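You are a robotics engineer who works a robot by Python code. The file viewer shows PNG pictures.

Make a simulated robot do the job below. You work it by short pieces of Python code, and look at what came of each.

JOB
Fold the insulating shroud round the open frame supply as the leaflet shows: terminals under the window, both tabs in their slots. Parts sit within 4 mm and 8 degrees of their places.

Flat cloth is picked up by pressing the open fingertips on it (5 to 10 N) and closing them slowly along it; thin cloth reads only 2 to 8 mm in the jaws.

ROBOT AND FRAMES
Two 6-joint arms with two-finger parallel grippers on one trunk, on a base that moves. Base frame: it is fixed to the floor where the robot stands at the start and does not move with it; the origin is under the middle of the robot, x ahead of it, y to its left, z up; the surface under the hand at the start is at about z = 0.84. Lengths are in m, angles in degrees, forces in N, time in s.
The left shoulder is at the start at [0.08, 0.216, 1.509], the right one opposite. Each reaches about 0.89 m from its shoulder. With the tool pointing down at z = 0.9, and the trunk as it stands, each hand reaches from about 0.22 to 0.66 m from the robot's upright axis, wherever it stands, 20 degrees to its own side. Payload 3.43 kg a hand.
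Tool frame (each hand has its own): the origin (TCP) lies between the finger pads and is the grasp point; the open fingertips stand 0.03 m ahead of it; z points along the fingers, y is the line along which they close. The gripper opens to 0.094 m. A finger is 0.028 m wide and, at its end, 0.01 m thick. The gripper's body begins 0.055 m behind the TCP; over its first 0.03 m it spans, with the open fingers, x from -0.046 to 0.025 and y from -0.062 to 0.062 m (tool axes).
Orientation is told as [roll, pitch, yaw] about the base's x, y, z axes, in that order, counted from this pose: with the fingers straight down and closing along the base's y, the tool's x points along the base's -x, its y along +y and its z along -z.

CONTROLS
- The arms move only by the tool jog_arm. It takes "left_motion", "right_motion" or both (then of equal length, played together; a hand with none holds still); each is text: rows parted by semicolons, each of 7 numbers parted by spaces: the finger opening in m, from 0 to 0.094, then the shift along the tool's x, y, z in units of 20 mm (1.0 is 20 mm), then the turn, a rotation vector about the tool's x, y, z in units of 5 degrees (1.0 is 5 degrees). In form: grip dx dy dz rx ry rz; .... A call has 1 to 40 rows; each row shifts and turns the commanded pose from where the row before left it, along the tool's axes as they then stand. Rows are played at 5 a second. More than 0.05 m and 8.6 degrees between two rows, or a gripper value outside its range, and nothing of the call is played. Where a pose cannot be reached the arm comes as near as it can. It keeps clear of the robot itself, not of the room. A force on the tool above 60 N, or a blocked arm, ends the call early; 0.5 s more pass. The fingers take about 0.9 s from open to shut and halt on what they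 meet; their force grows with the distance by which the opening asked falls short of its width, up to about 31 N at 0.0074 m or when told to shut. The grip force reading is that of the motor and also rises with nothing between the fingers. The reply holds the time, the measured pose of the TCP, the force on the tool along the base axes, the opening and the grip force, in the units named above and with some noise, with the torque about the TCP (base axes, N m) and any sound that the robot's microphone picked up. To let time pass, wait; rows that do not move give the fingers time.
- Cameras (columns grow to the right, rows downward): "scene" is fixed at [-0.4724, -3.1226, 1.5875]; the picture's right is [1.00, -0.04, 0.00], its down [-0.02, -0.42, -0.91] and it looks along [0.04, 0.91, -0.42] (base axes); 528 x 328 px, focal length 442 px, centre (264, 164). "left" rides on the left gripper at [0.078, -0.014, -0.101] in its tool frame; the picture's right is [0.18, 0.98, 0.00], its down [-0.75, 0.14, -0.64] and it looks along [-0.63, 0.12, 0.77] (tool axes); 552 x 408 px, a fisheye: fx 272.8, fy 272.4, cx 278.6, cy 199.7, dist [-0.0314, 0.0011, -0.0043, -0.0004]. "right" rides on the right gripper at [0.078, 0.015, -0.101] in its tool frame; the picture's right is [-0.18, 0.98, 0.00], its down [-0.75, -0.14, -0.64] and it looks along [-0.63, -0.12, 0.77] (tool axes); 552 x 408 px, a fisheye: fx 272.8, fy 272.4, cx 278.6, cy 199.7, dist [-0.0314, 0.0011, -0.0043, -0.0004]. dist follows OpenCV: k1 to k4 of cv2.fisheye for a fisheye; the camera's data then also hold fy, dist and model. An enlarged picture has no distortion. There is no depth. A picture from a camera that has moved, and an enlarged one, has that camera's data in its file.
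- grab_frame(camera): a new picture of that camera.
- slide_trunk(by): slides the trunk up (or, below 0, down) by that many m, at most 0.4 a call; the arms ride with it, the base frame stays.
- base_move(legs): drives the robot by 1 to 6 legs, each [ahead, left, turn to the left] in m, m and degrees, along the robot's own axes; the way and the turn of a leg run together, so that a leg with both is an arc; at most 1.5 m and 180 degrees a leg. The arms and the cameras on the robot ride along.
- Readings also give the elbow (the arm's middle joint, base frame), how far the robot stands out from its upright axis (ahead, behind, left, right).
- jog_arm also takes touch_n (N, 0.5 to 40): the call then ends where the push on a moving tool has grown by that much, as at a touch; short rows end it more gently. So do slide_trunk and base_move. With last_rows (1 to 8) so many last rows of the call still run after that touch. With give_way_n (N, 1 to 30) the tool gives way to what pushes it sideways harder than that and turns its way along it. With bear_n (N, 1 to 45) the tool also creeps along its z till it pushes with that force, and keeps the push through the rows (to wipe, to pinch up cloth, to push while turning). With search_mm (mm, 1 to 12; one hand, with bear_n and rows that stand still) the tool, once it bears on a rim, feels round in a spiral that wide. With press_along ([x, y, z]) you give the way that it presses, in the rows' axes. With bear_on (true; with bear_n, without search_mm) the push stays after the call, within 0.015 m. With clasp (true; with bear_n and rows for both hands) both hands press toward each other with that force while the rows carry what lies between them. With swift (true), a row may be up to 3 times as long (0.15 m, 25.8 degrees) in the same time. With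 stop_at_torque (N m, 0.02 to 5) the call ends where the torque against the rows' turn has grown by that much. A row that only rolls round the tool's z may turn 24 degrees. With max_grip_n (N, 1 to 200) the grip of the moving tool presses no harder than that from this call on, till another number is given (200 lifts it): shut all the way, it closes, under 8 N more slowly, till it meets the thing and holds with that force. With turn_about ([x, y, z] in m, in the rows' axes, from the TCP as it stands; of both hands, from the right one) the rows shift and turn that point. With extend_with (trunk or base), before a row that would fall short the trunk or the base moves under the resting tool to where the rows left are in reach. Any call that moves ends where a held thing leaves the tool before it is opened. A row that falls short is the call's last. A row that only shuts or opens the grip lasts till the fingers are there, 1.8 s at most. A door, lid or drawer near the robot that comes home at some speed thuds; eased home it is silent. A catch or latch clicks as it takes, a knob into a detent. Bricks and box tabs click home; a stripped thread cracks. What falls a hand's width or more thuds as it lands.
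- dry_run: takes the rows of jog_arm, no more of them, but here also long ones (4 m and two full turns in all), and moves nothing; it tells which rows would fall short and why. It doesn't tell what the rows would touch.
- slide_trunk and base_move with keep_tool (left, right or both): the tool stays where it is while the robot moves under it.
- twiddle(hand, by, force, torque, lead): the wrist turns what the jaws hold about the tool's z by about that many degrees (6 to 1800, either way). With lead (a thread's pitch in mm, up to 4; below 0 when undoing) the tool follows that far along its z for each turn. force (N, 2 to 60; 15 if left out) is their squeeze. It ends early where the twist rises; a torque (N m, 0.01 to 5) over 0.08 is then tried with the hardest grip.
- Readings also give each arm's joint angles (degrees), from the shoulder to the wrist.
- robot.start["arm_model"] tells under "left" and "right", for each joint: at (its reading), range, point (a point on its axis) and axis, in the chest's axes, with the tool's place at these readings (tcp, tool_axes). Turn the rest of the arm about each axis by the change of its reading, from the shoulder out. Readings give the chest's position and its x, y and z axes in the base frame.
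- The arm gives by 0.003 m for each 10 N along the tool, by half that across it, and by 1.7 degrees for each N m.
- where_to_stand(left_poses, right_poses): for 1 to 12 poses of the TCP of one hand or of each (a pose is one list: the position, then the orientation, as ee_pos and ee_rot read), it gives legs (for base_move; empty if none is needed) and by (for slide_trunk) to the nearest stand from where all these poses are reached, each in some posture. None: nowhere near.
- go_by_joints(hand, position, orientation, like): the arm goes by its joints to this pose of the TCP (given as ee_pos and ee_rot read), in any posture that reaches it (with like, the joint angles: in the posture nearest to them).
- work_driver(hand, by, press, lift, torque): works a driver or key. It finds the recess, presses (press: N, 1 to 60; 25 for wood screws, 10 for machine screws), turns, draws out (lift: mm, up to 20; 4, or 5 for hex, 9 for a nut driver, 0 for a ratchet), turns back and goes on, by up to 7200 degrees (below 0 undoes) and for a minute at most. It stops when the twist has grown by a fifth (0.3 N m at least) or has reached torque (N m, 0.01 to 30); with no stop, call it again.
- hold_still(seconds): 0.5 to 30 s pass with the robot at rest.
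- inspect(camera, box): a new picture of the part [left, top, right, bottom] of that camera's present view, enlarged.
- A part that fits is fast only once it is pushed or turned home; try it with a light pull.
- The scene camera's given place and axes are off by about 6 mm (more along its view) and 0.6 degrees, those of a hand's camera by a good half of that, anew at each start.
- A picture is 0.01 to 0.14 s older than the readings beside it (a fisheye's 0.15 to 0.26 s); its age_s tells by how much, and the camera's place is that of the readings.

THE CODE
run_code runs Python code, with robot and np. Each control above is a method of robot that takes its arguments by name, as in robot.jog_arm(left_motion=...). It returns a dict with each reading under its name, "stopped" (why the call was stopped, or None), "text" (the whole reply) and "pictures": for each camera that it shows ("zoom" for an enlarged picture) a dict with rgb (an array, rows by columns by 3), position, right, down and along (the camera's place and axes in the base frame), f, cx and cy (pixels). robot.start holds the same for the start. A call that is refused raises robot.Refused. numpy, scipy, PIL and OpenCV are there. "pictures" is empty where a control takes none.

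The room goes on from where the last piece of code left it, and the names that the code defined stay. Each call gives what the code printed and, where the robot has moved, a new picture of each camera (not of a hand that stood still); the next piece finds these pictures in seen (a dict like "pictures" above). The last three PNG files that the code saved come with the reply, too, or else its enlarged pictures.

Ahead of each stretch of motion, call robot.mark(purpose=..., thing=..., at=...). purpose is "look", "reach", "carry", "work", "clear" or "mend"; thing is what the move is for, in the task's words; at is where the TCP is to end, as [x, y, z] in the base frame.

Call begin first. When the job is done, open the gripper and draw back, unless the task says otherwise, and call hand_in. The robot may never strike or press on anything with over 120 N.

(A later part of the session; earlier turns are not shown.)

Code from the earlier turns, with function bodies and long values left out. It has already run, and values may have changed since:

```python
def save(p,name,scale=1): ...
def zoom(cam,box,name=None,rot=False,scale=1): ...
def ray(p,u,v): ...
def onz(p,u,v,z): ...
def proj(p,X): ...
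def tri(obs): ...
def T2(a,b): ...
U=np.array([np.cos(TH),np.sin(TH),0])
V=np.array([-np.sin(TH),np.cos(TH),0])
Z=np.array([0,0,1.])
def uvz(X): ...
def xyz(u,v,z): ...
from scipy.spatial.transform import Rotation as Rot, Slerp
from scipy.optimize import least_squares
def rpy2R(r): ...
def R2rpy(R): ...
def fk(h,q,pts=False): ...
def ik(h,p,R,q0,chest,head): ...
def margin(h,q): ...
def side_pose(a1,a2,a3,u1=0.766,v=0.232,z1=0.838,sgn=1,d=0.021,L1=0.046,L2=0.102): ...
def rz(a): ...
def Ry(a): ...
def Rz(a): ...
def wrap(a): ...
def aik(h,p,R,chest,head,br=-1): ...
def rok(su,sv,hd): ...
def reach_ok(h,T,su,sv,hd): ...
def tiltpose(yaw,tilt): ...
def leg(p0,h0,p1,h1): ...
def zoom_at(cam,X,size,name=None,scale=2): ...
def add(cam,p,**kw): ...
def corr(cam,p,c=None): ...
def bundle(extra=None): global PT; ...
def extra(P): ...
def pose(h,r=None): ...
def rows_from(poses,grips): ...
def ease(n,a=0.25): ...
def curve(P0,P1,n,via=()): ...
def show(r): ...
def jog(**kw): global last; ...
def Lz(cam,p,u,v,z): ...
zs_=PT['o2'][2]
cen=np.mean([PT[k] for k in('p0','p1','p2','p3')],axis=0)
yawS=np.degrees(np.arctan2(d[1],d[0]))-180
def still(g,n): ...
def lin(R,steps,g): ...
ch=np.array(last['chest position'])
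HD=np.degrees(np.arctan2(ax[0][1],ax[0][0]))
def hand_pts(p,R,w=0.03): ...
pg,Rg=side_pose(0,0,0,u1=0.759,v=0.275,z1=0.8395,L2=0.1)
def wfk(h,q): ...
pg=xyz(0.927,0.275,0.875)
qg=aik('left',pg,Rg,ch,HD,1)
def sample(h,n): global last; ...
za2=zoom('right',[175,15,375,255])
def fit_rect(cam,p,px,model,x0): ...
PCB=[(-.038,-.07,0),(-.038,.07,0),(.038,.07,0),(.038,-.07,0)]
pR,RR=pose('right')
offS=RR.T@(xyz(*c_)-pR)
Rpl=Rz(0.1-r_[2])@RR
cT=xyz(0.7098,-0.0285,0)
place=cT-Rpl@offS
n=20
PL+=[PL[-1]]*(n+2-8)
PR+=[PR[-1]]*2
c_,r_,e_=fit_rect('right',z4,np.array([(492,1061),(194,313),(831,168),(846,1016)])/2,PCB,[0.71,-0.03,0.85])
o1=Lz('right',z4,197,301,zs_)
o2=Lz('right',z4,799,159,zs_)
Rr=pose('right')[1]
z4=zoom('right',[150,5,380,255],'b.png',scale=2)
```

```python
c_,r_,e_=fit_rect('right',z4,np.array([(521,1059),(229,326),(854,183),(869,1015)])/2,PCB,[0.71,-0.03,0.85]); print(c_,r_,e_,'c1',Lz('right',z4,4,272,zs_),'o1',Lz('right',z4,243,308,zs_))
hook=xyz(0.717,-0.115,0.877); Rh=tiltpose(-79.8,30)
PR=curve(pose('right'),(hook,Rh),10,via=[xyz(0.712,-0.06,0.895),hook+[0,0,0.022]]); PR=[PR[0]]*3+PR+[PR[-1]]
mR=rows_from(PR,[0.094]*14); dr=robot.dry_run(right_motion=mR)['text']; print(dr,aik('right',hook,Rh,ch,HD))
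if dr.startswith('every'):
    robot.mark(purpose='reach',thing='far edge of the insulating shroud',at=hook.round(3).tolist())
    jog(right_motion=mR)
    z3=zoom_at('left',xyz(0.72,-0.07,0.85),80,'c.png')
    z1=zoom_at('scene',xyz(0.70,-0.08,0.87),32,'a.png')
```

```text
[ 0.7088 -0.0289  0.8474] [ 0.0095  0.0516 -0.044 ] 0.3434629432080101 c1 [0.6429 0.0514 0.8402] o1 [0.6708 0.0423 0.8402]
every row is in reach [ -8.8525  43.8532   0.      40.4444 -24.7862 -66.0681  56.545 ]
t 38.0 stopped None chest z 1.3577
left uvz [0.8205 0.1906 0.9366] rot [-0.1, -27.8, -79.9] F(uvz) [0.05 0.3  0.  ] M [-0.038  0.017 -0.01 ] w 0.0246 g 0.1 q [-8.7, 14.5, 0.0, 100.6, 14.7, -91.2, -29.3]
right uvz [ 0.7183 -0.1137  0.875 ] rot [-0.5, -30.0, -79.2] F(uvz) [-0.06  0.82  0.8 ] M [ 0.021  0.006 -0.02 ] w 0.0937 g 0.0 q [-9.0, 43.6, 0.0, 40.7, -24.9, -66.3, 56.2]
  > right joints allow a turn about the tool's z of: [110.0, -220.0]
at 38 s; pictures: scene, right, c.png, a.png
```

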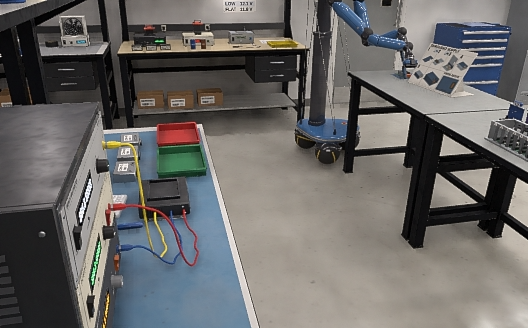

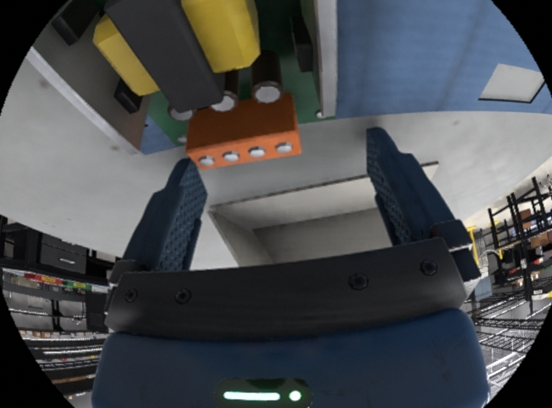

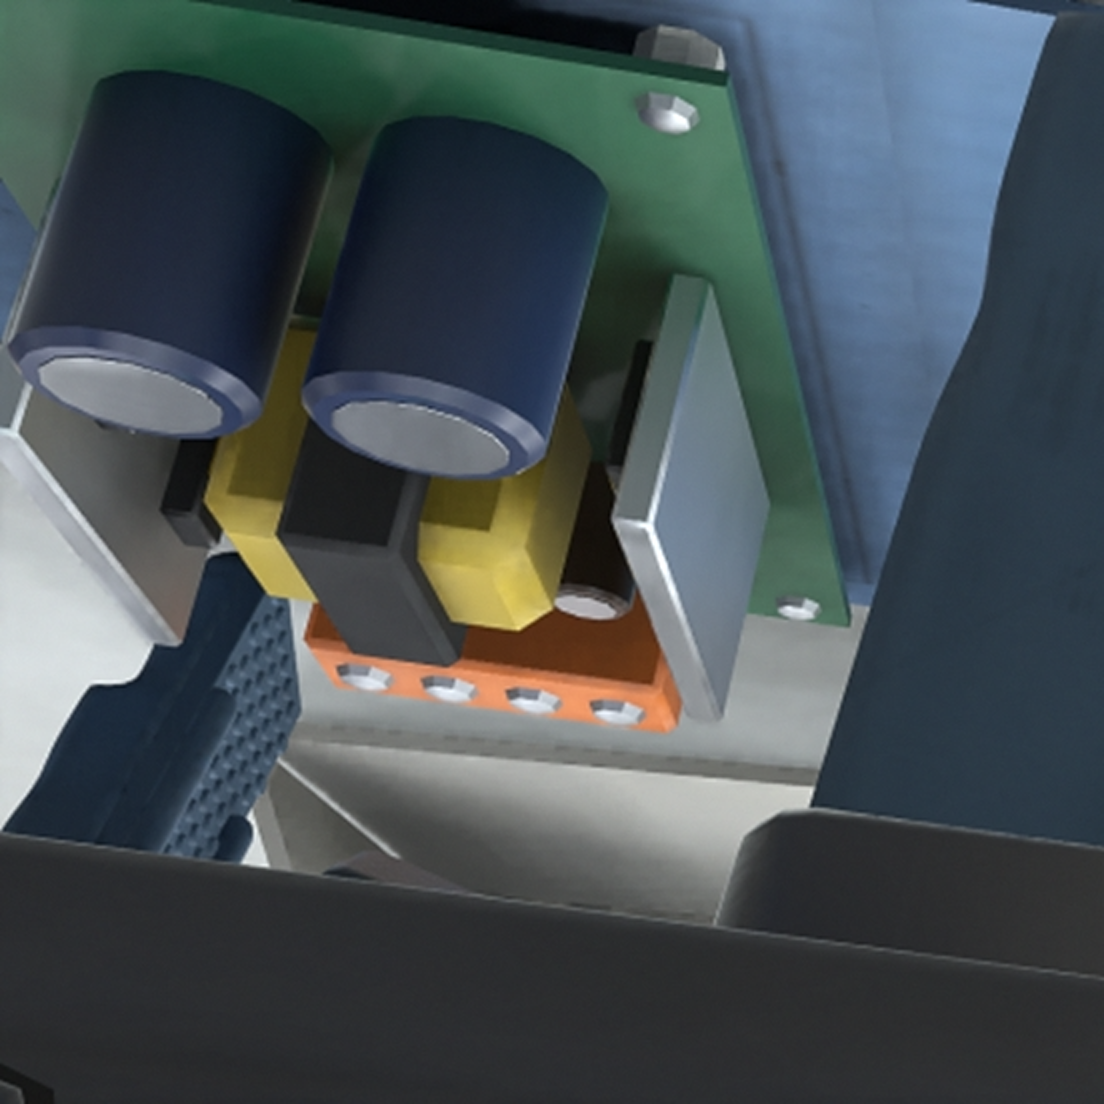

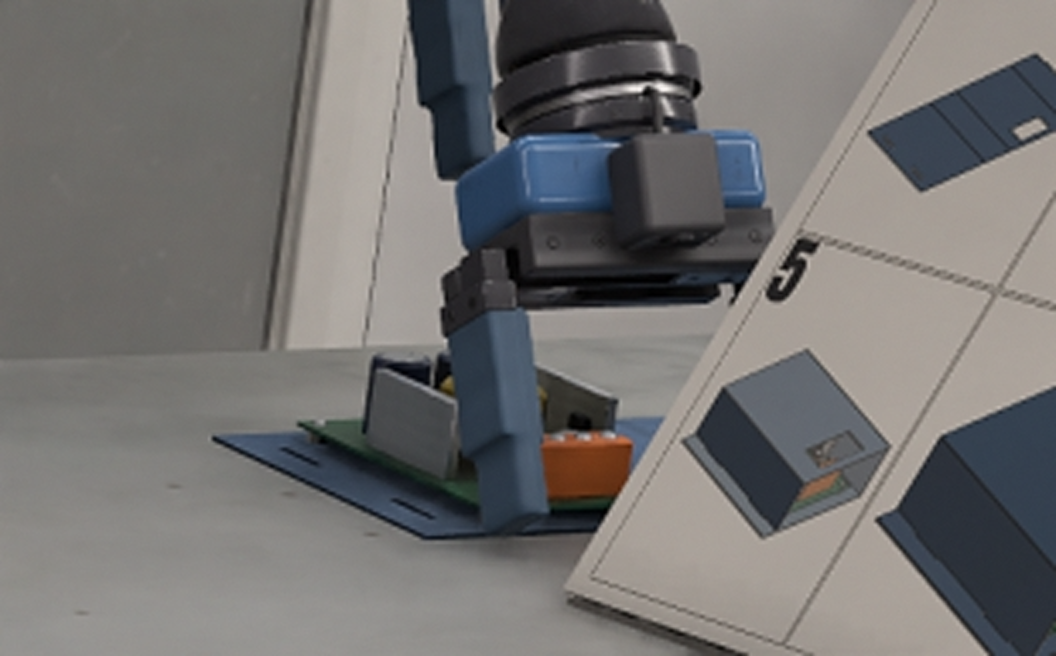

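```python
robot.mark(purpose='reach',thing='tab wall of the insulating shroud',at=pg.round(3).tolist())
last=robot.go_by_joints(hand='left',position=pg.round(4).tolist(),orientation=R2rpy(Rg).round(2).tolist(),like=qg.round(1).tolist()); show(last)
pR,RR=pose('right')
robot.mark(purpose='work',thing='insulating shroud: pull it to the table edge to get a grip',at=xyz(0.718,0.063,0.873).round(3).tolist())
P=[(pR,RR),(pR-0.001*Z,Rh),(pR-0.002*Z,Rh),(pR-0.002*Z,Rh),(pR-0.002*Z,Rh)]
for s in (0.001,0.002,0.003,0.003,0.004,0.005,0.005,0.005,0.004,0.002): P.append((P[-1][0]+s*V,Rh))
jog(right_motion=rows_from(P,[0.094]*(len(P)-1)),bear_n=4,press_along=(Rh.T@-Z).round(4).tolist())
z1=zoom_at('scene',xyz(0.70,-0.06,0.87),32,'a.png')
z3=zoom_at('left',xyz(0.72,0.05,0.85),80,'c.png')
```

```text
t 43.0 stopped None chest z 1.3577
left uvz [0.9269 0.2755 0.8747] rot [-90.1, -0.2, 10.2] F(uvz) [-0.05  0.31  0.7 ] M [ 0.017  0.038 -0.01 ] w 0.0246 g 0.0 q [22.1, 7.6, 0.0, 65.1, -81.4, 64.7, 160.5]
right uvz [ 0.7184 -0.1138  0.8749] rot [-0.5, -30.0, -79.2] F(uvz) [-0.28 -0.97  0.3 ] M [ 0.03  -0.005  0.   ] w 0.0937 g 0.2 q [-9.0, 43.6, 0.0, 40.6, -24.8, -66.2, 56.2]
t 46.1 stopped None chest z 1.3577
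left uvz [0.9278 0.2758 0.8753] rot [-90.0, 0.2, 10.2] F(uvz) [ 0.28  1.57 -0.1 ] M [-0.004 -0.02  -0.03 ] w 0.0246 g 0.0 q [22.2, 7.6, 0.0, 65.2, -81.5, 64.7, 161.0]
right uvz [ 0.7163 -0.083   0.8739] rot [0.2, -30.2, -79.8] F(uvz) [-1.04 -2.96  3.7 ] M [-0.09   0.067  0.04 ] w 0.0937 g 0.1 q [-11.5, 37.7, 0.0, 51.0, -25.1, -71.0, 57.3]
  > right joints allow a turn about the tool's z of: [110.0, -230.0]
Traceback (most recent call last):
  File "code40", line 10, in <module>
    z3=zoom_at('left',xyz(0.72,0.05,0.85),80,'c.png')
  File "code17", line 5, in zoom_at
    return zoom(cam,b,name,scale=scale)
  File "code2", line 3, in zoom
    r=robot.inspect(camera=cam,box=[int(b) for b in box]); z=r['pictures']['zoom']
Refused: the box must be [left, top, right, bottom]
at 46 s; pictures: scene, right, left, a.png
```

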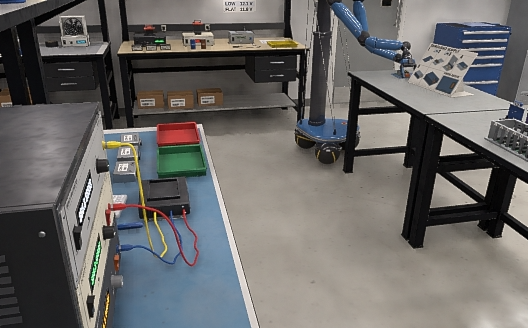

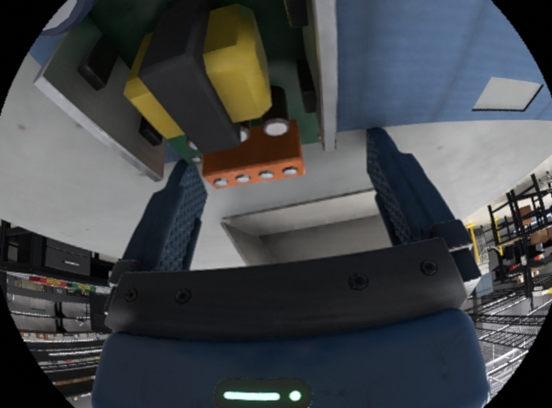

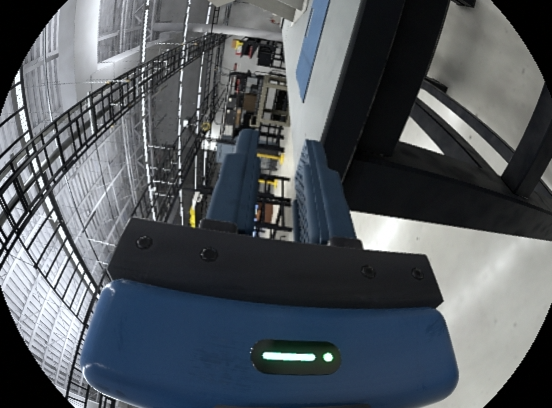

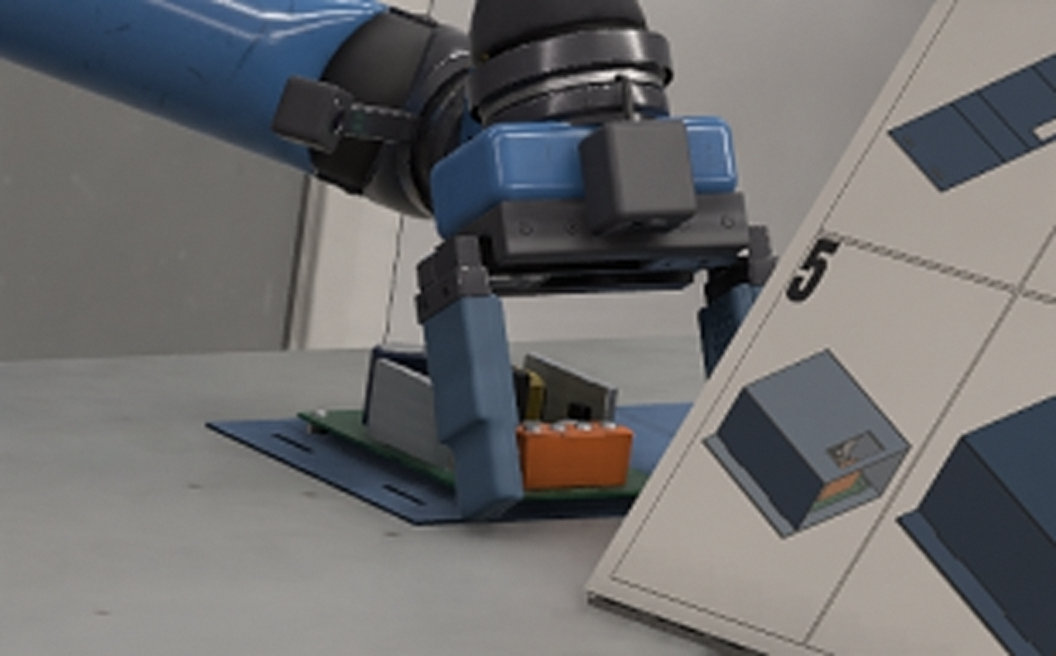

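```python
p=corr('right',seen['right'])
for q in [(489,77),(472,109),(526,111),(340,131),(440,120)]: print(uvz(onz(p,*q,zs_)))
D=0.140; st=np.diff(ease(18,0.2))*D
jog(right_motion=lin(Rh,[s*V for s in st]+[0*V]*2,0.094),bear_n=4,press_along=(Rh.T@-Z).round(4).tolist())
z1=zoom_at('scene',xyz(0.77,0.1,0.87),45,'a.png')
z2=zoom('right',[330,40,552,160],'b.png',scale=2)
z3=zoom('left',[270,0,420,150],'c.png',scale=2)
```

```text
[ 0.8286 -0.0468  0.8402]
[ 0.8299 -0.0743  0.8402]
[ 0.8836 -0.0754  0.8402]
[ 0.7514 -0.0855  0.8402]
[ 0.8106 -0.084   0.8402]
t 50.3 stopped None chest z 1.3577
left uvz [0.9278 0.2757 0.8753] rot [-90.0, 0.2, 10.2] F(uvz) [0.68 0.39 0.  ] M [ 0.02  -0.004  0.   ] w 0.0246 g 0.0 q [22.2, 7.6, 0.0, 65.2, -81.5, 64.7, 161.0]
right uvz [0.7177 0.0589 0.8724] rot [0.2, -30.3, -80.0] F(uvz) [ 0.95 -4.34  4.7 ] M [-0.146  0.036  0.03 ] w 0.0937 g 0.1 q [-24.5, 23.0, 0.0, 75.6, -27.3, -85.6, 64.7]
  > left_mean force: [0.08, 0.25, 0.28]
  > right_mean force: [0.79, -3.67, 4.24]
  > right joints allow a turn about the tool's z of: [100.0, -230.0]
at 50 s; pictures: scene, right, a.png, b.png, c.png
```

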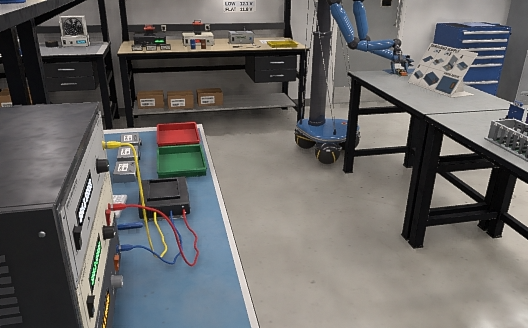

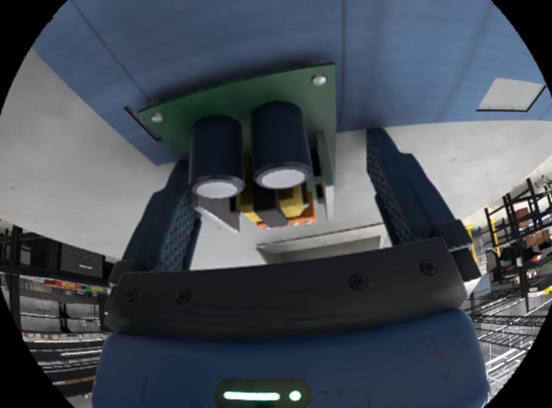

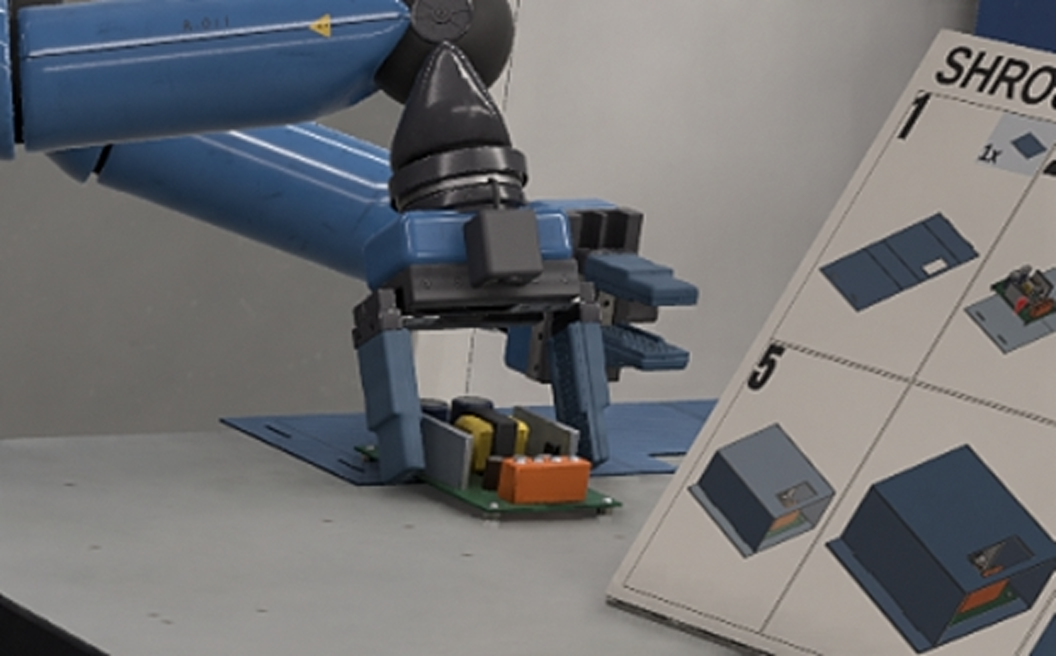

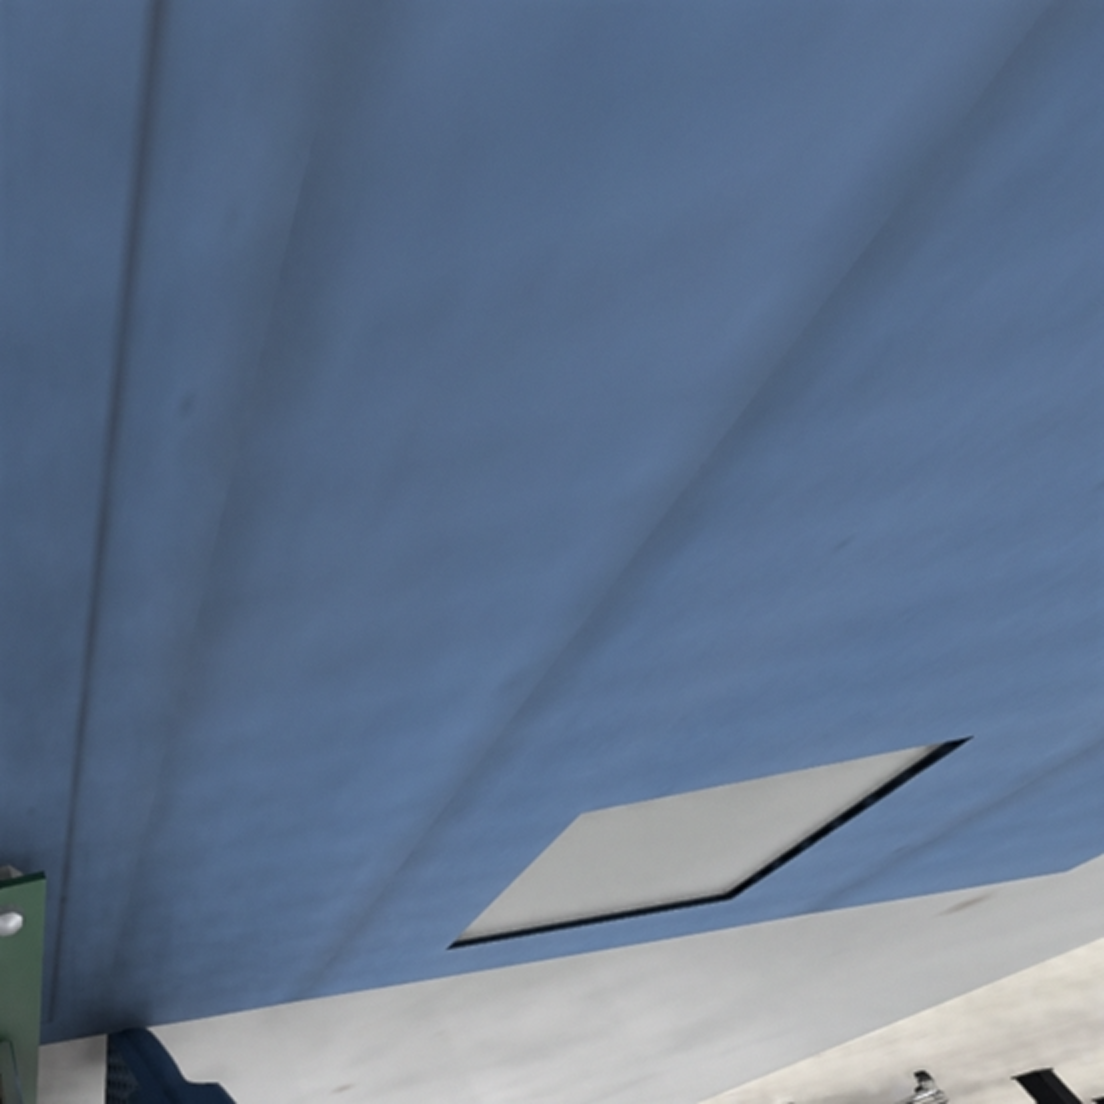

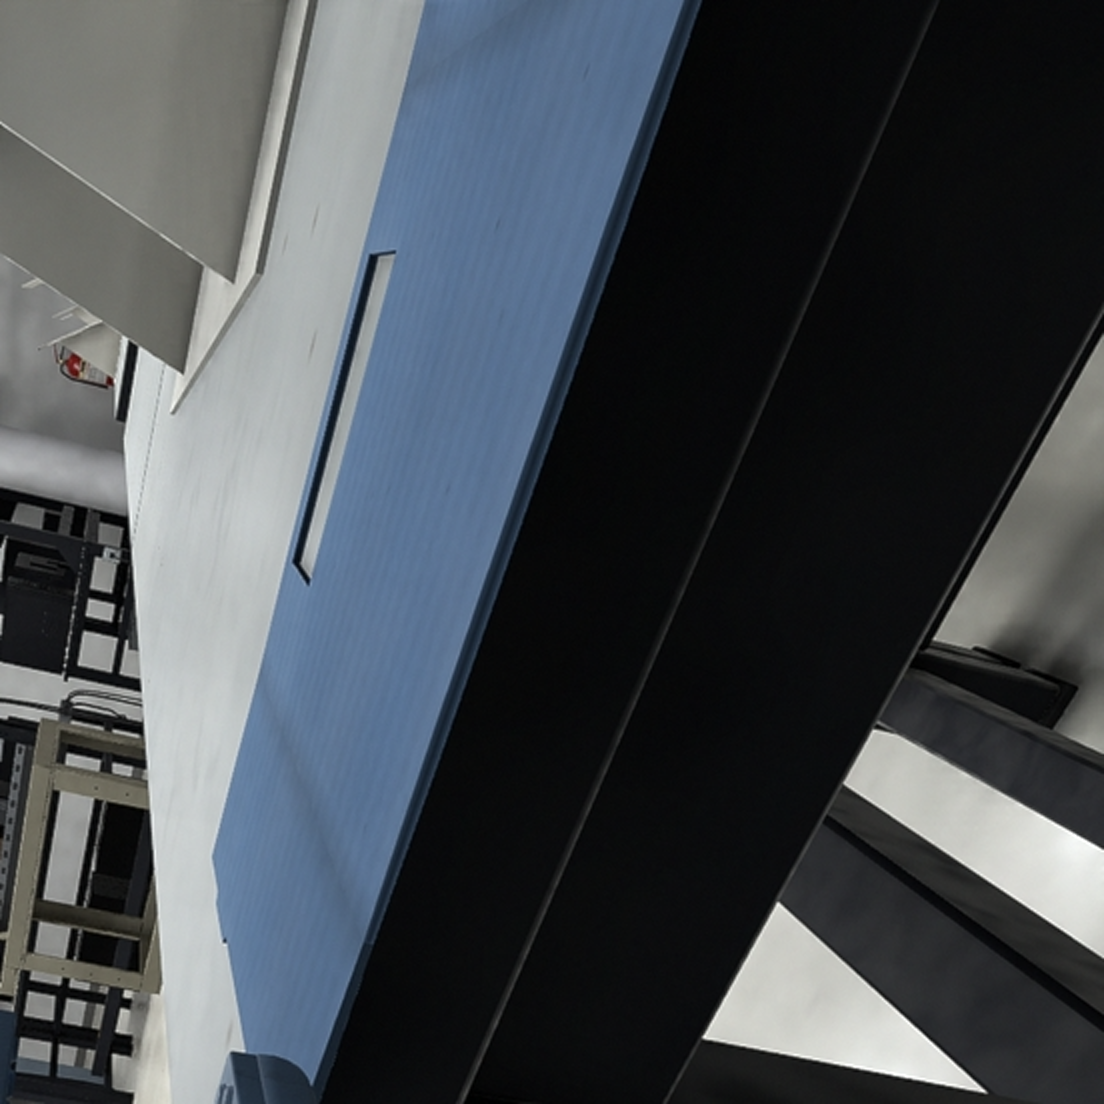

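```python
print('after first pull', [uvz(onz(p,*q,0.8678)) for q in [(216,181),(290,171)]])
for q in [(582,814),(448,949),(974,736),(730,899),(292,1001),(815,911),(1068,872),(52,1020),(156,0)]: print(q,Lz('right',z2,*q,zs_))
for q in [(396,252),(371,254),(310,584),(292,562),(212,858),(366,945),(685,0)]: print(q,Lz('left',z3,*q,zs_))
z4=zoom('right',[115,40,350,240],'b.png',scale=2)
z1=zoom_at('scene',xyz(0.71,0.02,0.85),25,'a.png')
```

```text
after first pull [array([ 0.6928, -0.0657,  0.8678]), array([ 0.7244, -0.0676,  0.8678])]
(582, 814) [0.834  0.0933 0.8402]
(448, 949) [0.8343 0.0634 0.8402]
(974, 736) [0.8862 0.0934 0.8402]
(730, 899) [0.8858 0.0634 0.8402]
(292, 1001) [0.8075 0.0539 0.8402]
(815, 911) [0.9112 0.0539 0.8402]
(1068, 872) [0.957  0.0523 0.8402]
(52, 1020) [0.7516 0.063  0.8402]
(156, 0) [0.7512 0.1639 0.8402]
(396, 252) [0.8325 0.0794 0.8402]
(371, 254) [0.8322 0.0496 0.8402]
(310, 584) [0.8859 0.0798 0.8402]
(292, 562) [0.8866 0.0467 0.8402]
(212, 858) [0.9594 0.0354 0.8402]
(366, 945) [0.911  0.2088 0.8402]
(685, 0) [0.817  0.2076 0.8402]
at 50 s; pictures: b.png, a.png
```

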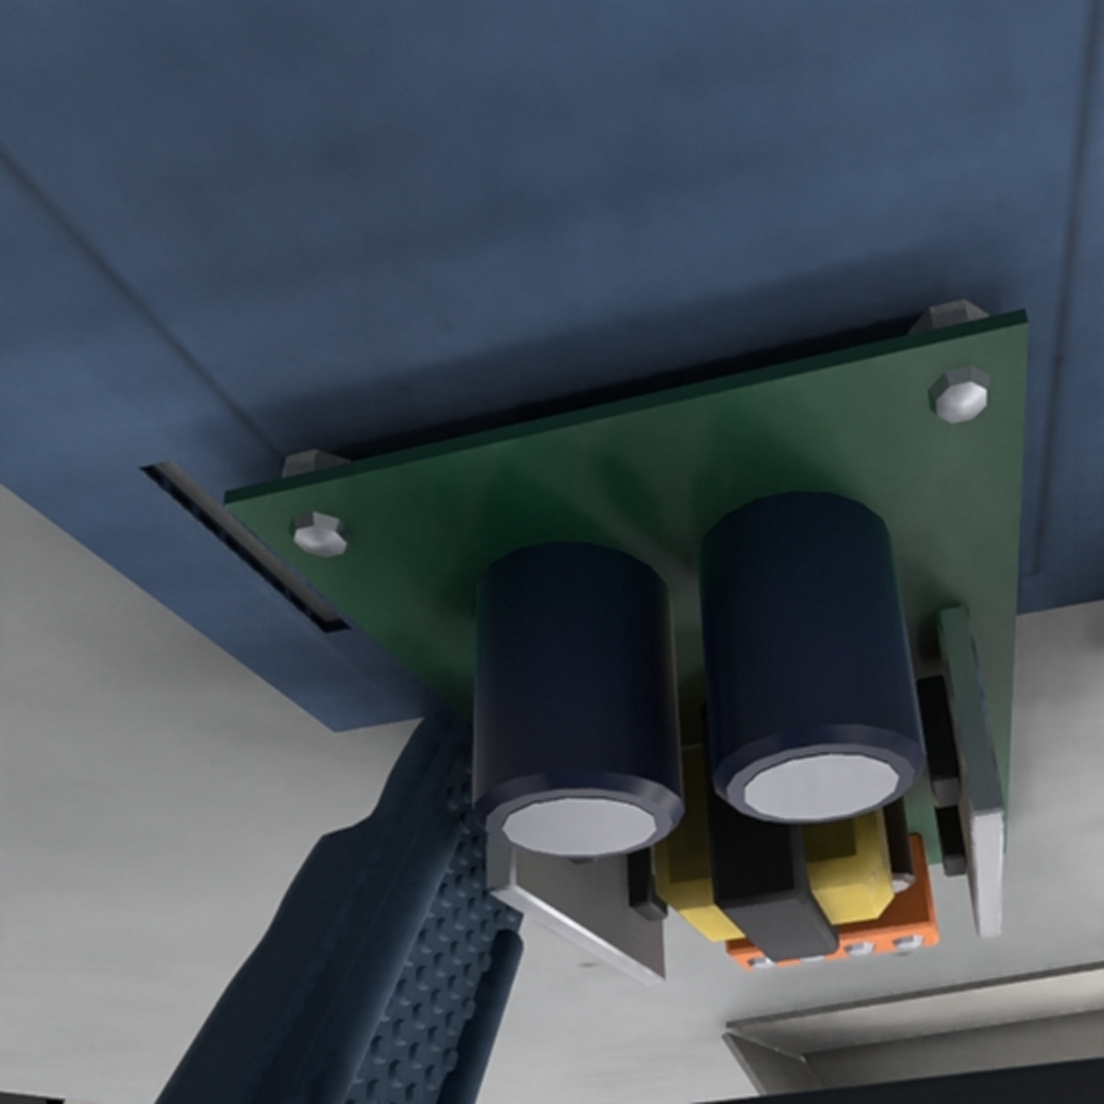

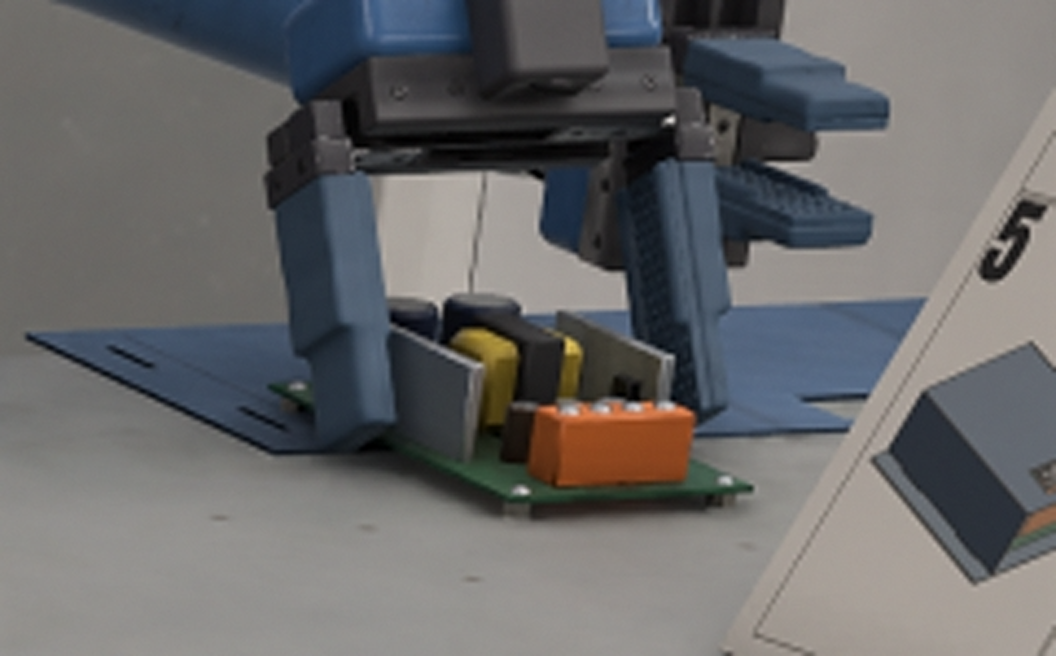

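```python
c0_=uvz(cen); Rs0=Rz(yawS+79.8); SM={k:Rs0.T@(uvz(PT[k])-c0_) for k in ('p0','p1','p2','p3','h0','h1','h2','h3','cap0','cap1','te0','te3','sc0','sc1','sc2')}
def fit_sup(cam,pic,x0,**kw): return fit_rect(cam,pic,np.array(list(kw.values()))/2,[SM[k] for k in kw],x0)
print(fit_sup('right',z4,[0.71,0.03,0.846],p1=(223,504),p2=(1027,324),h1=(489,888),h2=(1003,812),h3=(1000,934),cap0=(579,824),cap1=(821,786),te3=(908,943),sc1=(320,540),sc2=(961,401)))
jog(right_motion=lin(Rh,[0.0015*V,0.002*V,0.0015*V]+[0*V]*3,0.094),bear_n=4,press_along=(Rh.T@-Z).round(4).tolist())
z2=zoom('right',[330,40,552,160],'a.png',scale=2)
z4=zoom('right',[115,40,350,240],'b.png',scale=2)
z3=zoom('left',[280,90,380,190],'c.png',scale=2)
```

```text
(array([0.7097, 0.0385, 0.8464]), array([0.9321, 0.2841, 1.2262]), np.float64(1.3050043175019255))
t 51.7 stopped None chest z 1.3577
left uvz [0.9279 0.2757 0.8752] rot [-90.0, 0.2, 10.2] F(uvz) [-0.7  -1.09 -0.2 ] M [0.035 0.024 0.   ] w 0.0246 g 0.2 q [22.2, 7.6, 0.0, 65.2, -81.5, 64.7, 161.1]
right uvz [0.7171 0.0654 0.8735] rot [0.1, -30.2, -80.0] F(uvz) [ 0.88 -3.    2.4 ] M [-0.126  0.033  0.02 ] w 0.0937 g 0.0 q [-25.1, 22.6, 0.0, 76.4, -27.4, -86.3, 65.2]
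  > left_mean force: [0.28, 0.1, -0.09]
  > right_mean force: [0.74, -3.9, 3.94]
  > right joints allow a turn about the tool's z of: [100.0, -230.0]
at 52 s; pictures: scene, right, a.png, b.png, c.png
```

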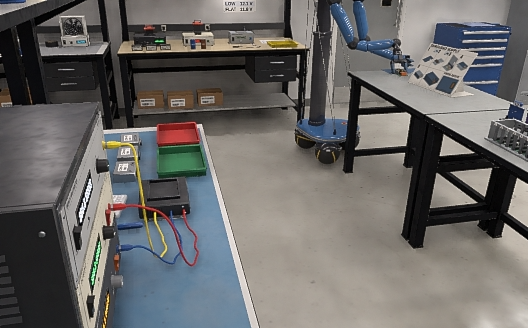

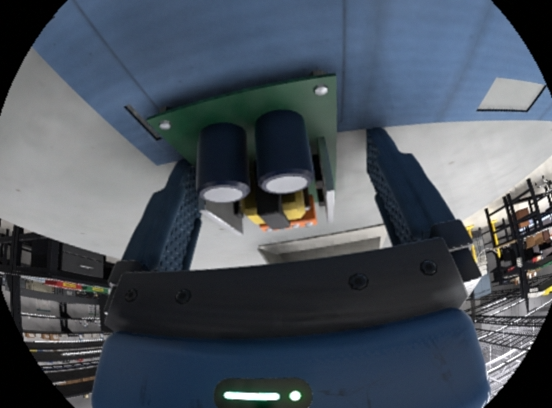

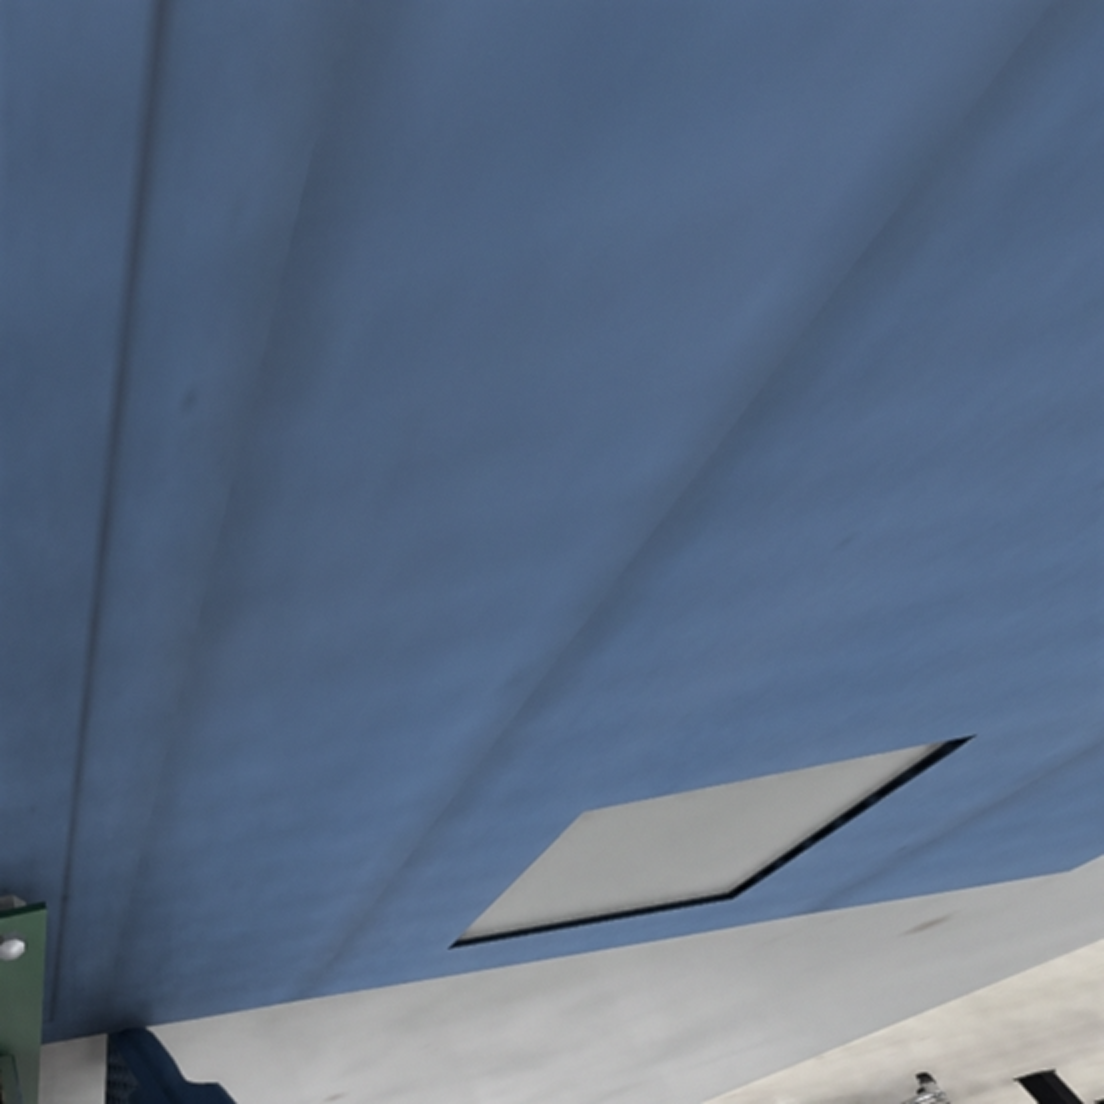

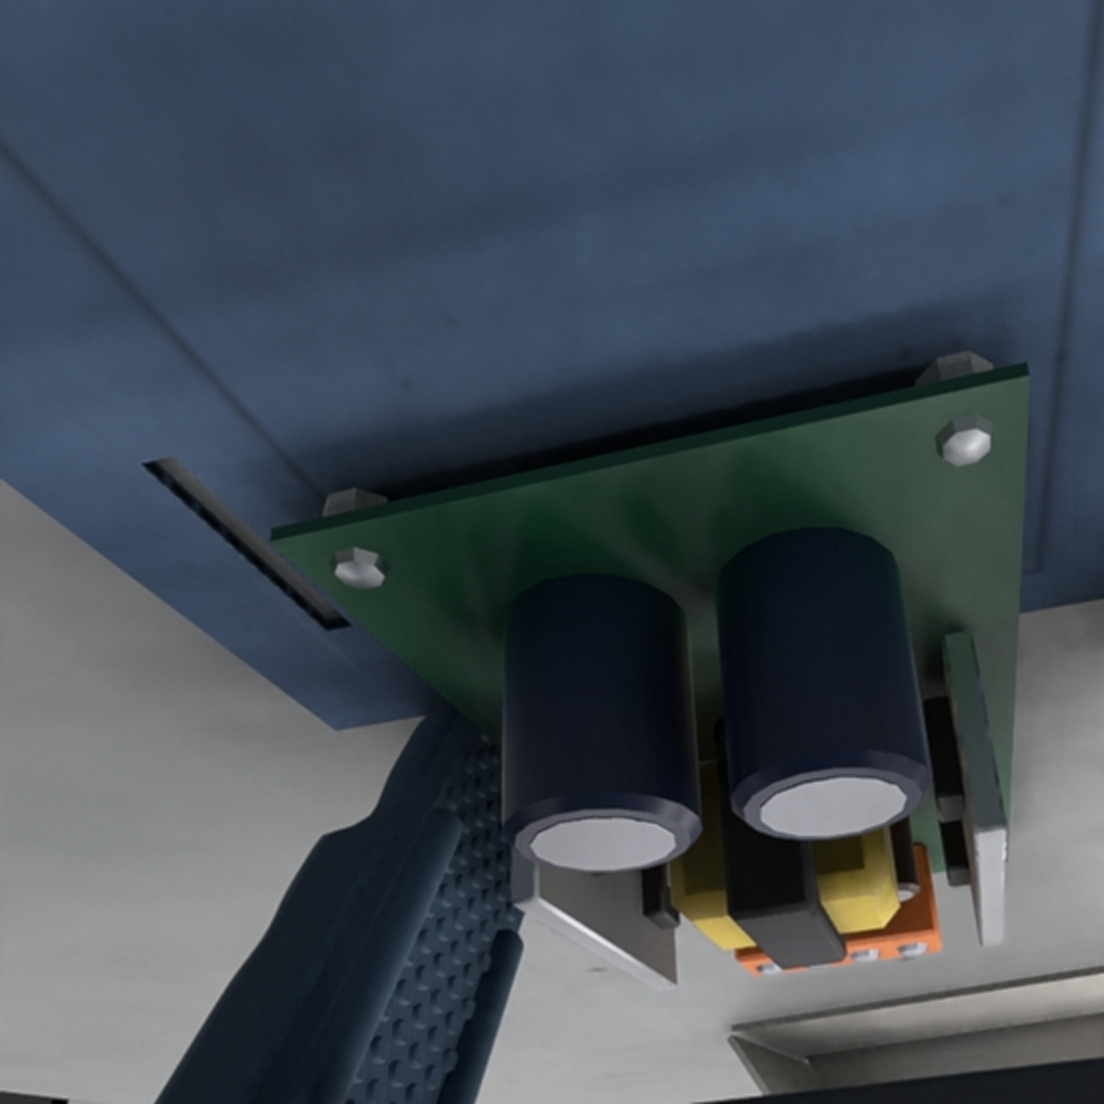

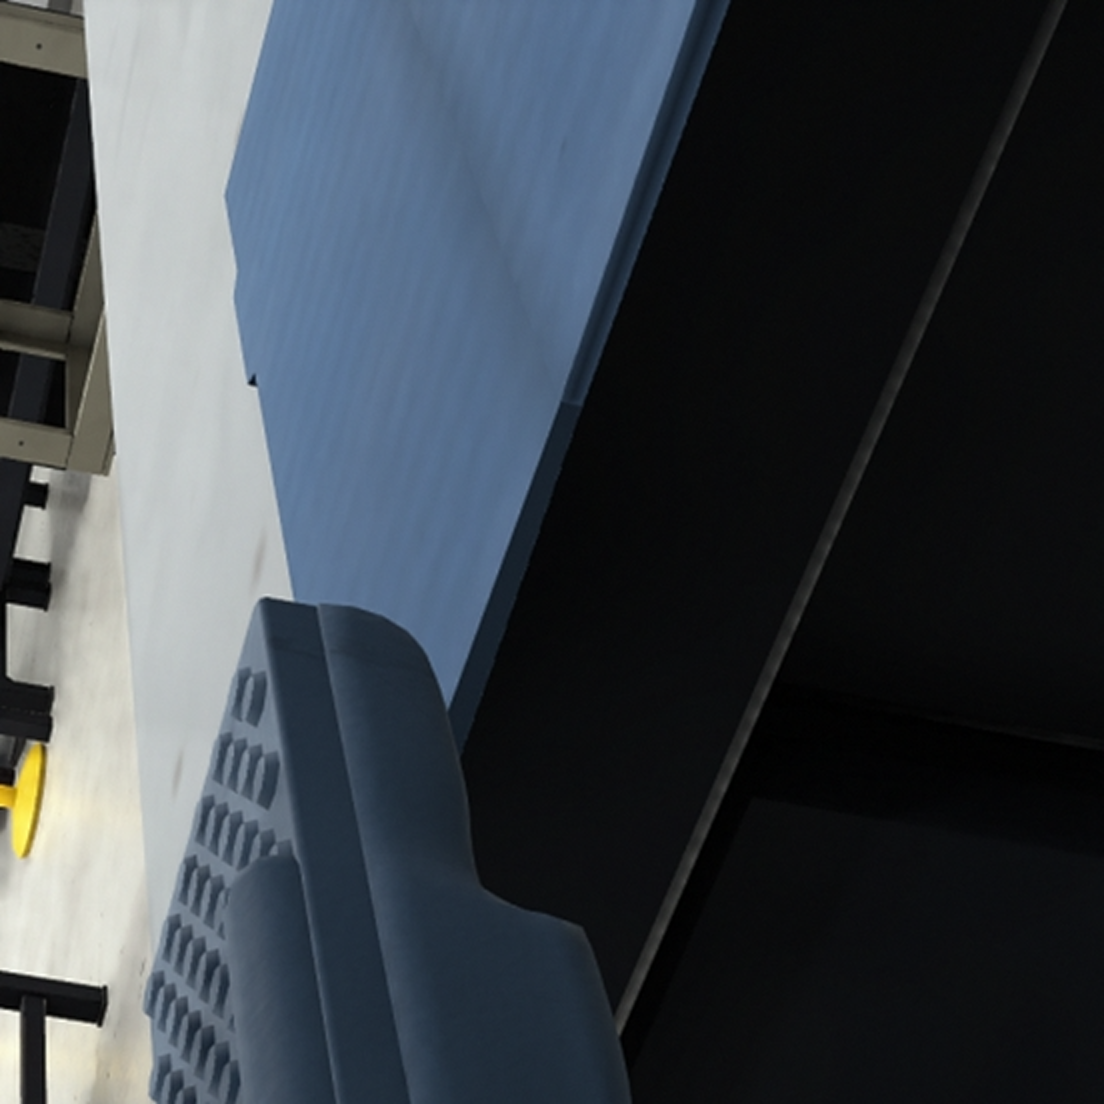

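```python
cS,rS,eS=fit_sup('right',z4,[0.71,0.03,0.846],p1=(270,541),p2=(1029,375),h1=(512,902),h2=(1005,829),h3=(1002,942),cap0=(603,844),cap1=(833,807),te3=(912,949),sc1=(359,573),sc2=(966,446)); print(cS,rS,eS)
for z in (0.8402,0.8412,0.8422):
    print(z,'L',Lz('left',z3,562,401,z),Lz('left',z3,225,194,z),Lz('left',z3,696,0,z),'R',Lz('right',z2,295,1000,z),Lz('right',z2,818,910,z),Lz('right',z2,1070,871,z),Lz('right',z4,335,730,z),Lz('right',z4,1041,571,z),Lz('right',z2,162,0,z))
```

```text
[0.7102 0.0396 0.8478] [1.0855 0.2601 1.1217] 1.0800319801188039
0.8402 L [0.9111 0.214  0.8402] [0.9584 0.0426 0.8402] [0.8863 0.213  0.8402] R [0.8097 0.0585 0.8402] [0.9155 0.0581 0.8402] [0.962  0.0563 0.8402] [0.6443 0.0589 0.8402] [0.7523 0.0675 0.8402] [0.7523 0.1705 0.8402]
0.8412 L [0.9098 0.2174 0.8412] [0.9561 0.0495 0.8412] [0.8855 0.2164 0.8412] R [0.8087 0.06   0.8412] [0.9131 0.0596 0.8412] [0.959  0.0579 0.8412] [0.6454 0.0605 0.8412] [0.7521 0.0689 0.8412] [0.752  0.1706 0.8412]
0.8422 L [0.9085 0.2208 0.8422] [0.9539 0.0565 0.8422] [0.8847 0.2198 0.8422] R [0.8077 0.0615 0.8422] [0.9108 0.0612 0.8422] [0.9561 0.0595 0.8422] [0.6465 0.062  0.8422] [0.7518 0.0703 0.8422] [0.7517 0.1707 0.8422]
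at 52 s; pictures: none, as the robot has not moved
```

```python
def extra2(P):
    zt=np.mean([P[k][2] for k in ('t0','t1','t2','t3','t4')]); return np.r_[extra(P),(zt-0.8405)/0.0002]
bundle(extra2); zs_=0.842
print(Lz('left',z3,562,401,zs_),Lz('left',z3,225,194,zs_),Lz('right',z2,818,910,zs_),Lz('right',z4,335,730,zs_))
for an in [(0,0,0),(10,0,0),(90,0,0),(90,45,0),(90,60,0),(90,75,0),(90,90,0),(90,90,90)]:
    print(an,aik('left',*side_pose(*an,u1=0.7625,v=0.177,z1=0.8413,L2=0.1),ch,HD,1).round(0))
gp=xyz(0.929,0.2325,0.8413)
pick=xyz(0.7097,0.0398,0.880); Rp=Rot.from_rotvec(U*np.radians(0.6)).as_matrix()@rpy2R([0,0,-79.8+1.1])
n=10
pR,RR=pose('right'); pR=pR-0.001*Z
PL=curve(pose('left'),(gp+0.023*V,Rg),n,via=[gp+0.04*V]); PL+=[PL[-1]]*2
PR=curve((pR,RR),(pick,Rp),n,via=[pR+xyz(-0.004,-0.006,0.016)]); PR+=[PR[-1]]*2
mL=rows_from(PL,[0.024]*(n+2)); mR=rows_from(PR,[0.094]*(n+2)); dr=robot.dry_run(left_motion=mL,right_motion=mR)['text']; print(dr)
if dr.startswith('every'):
    robot.mark(purpose='mend',thing='open frame supply (left hand: tab wall of the shroud)',at=pick.round(3).tolist())
    jog(left_motion=mL,right_motion=mR)
    z4=zoom('right',[150,5,380,255],'b.png',scale=2)
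    z3=zoom('left',[225,70,345,190],'c.png',scale=2)
    z1=zoom_at('scene',xyz(0.9,0.2,0.85),25,'a.png')
```

```text
cal [ 2.   2.4 -4.  -1.4 -4.3 -5.6] [-1.4 -1.1  1.8  3.5 -1.  -0.6] sd [0.8 0.6 0.7 1.3 1.5 1.2 0.5 0.5 0.5 1.4 1.3 1.5]
rms 1.256665494751949 [('left', 'h1', np.float64(6.2)), ('left', 'cap0', np.float64(4.3)), ('left', 'c1', np.float64(4.2)), ('left', 'cap1', np.float64(3.2))]
[0.9091 0.2224 0.842 ] [0.9546 0.0575 0.842 ] [0.9152 0.0592 0.842 ] [0.6448 0.0603 0.842 ]
(0, 0, 0) [ 11.  25.   0.  31. -67.  59. 140.]
(10, 0, 0) [ 10.  19.   0.  48. -73.  55. 142.]
(90, 0, 0) [  -8.   -6.    0.  105. -104.   34.  107.]
(90, 45, 0) [-23. -12.   0. 104. -98.  18.  53.]
(90, 60, 0) [-27. -12.   0. 100. -82.  14.  22.]
(90, 75, 0) [-29. -12.   0.  94. -59.  14. -17.]
(90, 90, 0) [-30. -10.   0.  87. -41.  17. -51.]
(90, 90, 90) [ -26.   -8.    0.   81.  -43.   23. -139.]
every row is in reach
t 54.3 stopped None chest z 1.3577
left uvz [0.9276 0.254  0.8407] rot [-90.3, -0.3, 10.2] F(uvz) [ 0.17  0.38 -0.6 ] M [0.002 0.01  0.01 ] w 0.0246 g 0.1 q [19.4, 13.4, 0.0, 50.1, -75.7, 64.1, 149.9]
right uvz [0.7113 0.0376 0.8806] rot [-0.1, 0.8, -78.7] F(uvz) [ 0.52 -0.5   0.2 ] M [0.023 0.016 0.03 ] w 0.0937 g 0.0 q [-12.2, 34.2, 0.0, 63.6, 0.6, -98.3, 52.3]
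  > left_mean force: [-0.04, 0.13, -0.04]
  > right_mean force: [0.0, -0.3, -0.29]
  > left joints allow a turn about the tool's z of: [320.0, -20.0]
  > right joints allow a turn about the tool's z of: [120.0, -220.0]
at 54 s; pictures: scene, right, left, b.png, c.png, a.png
```

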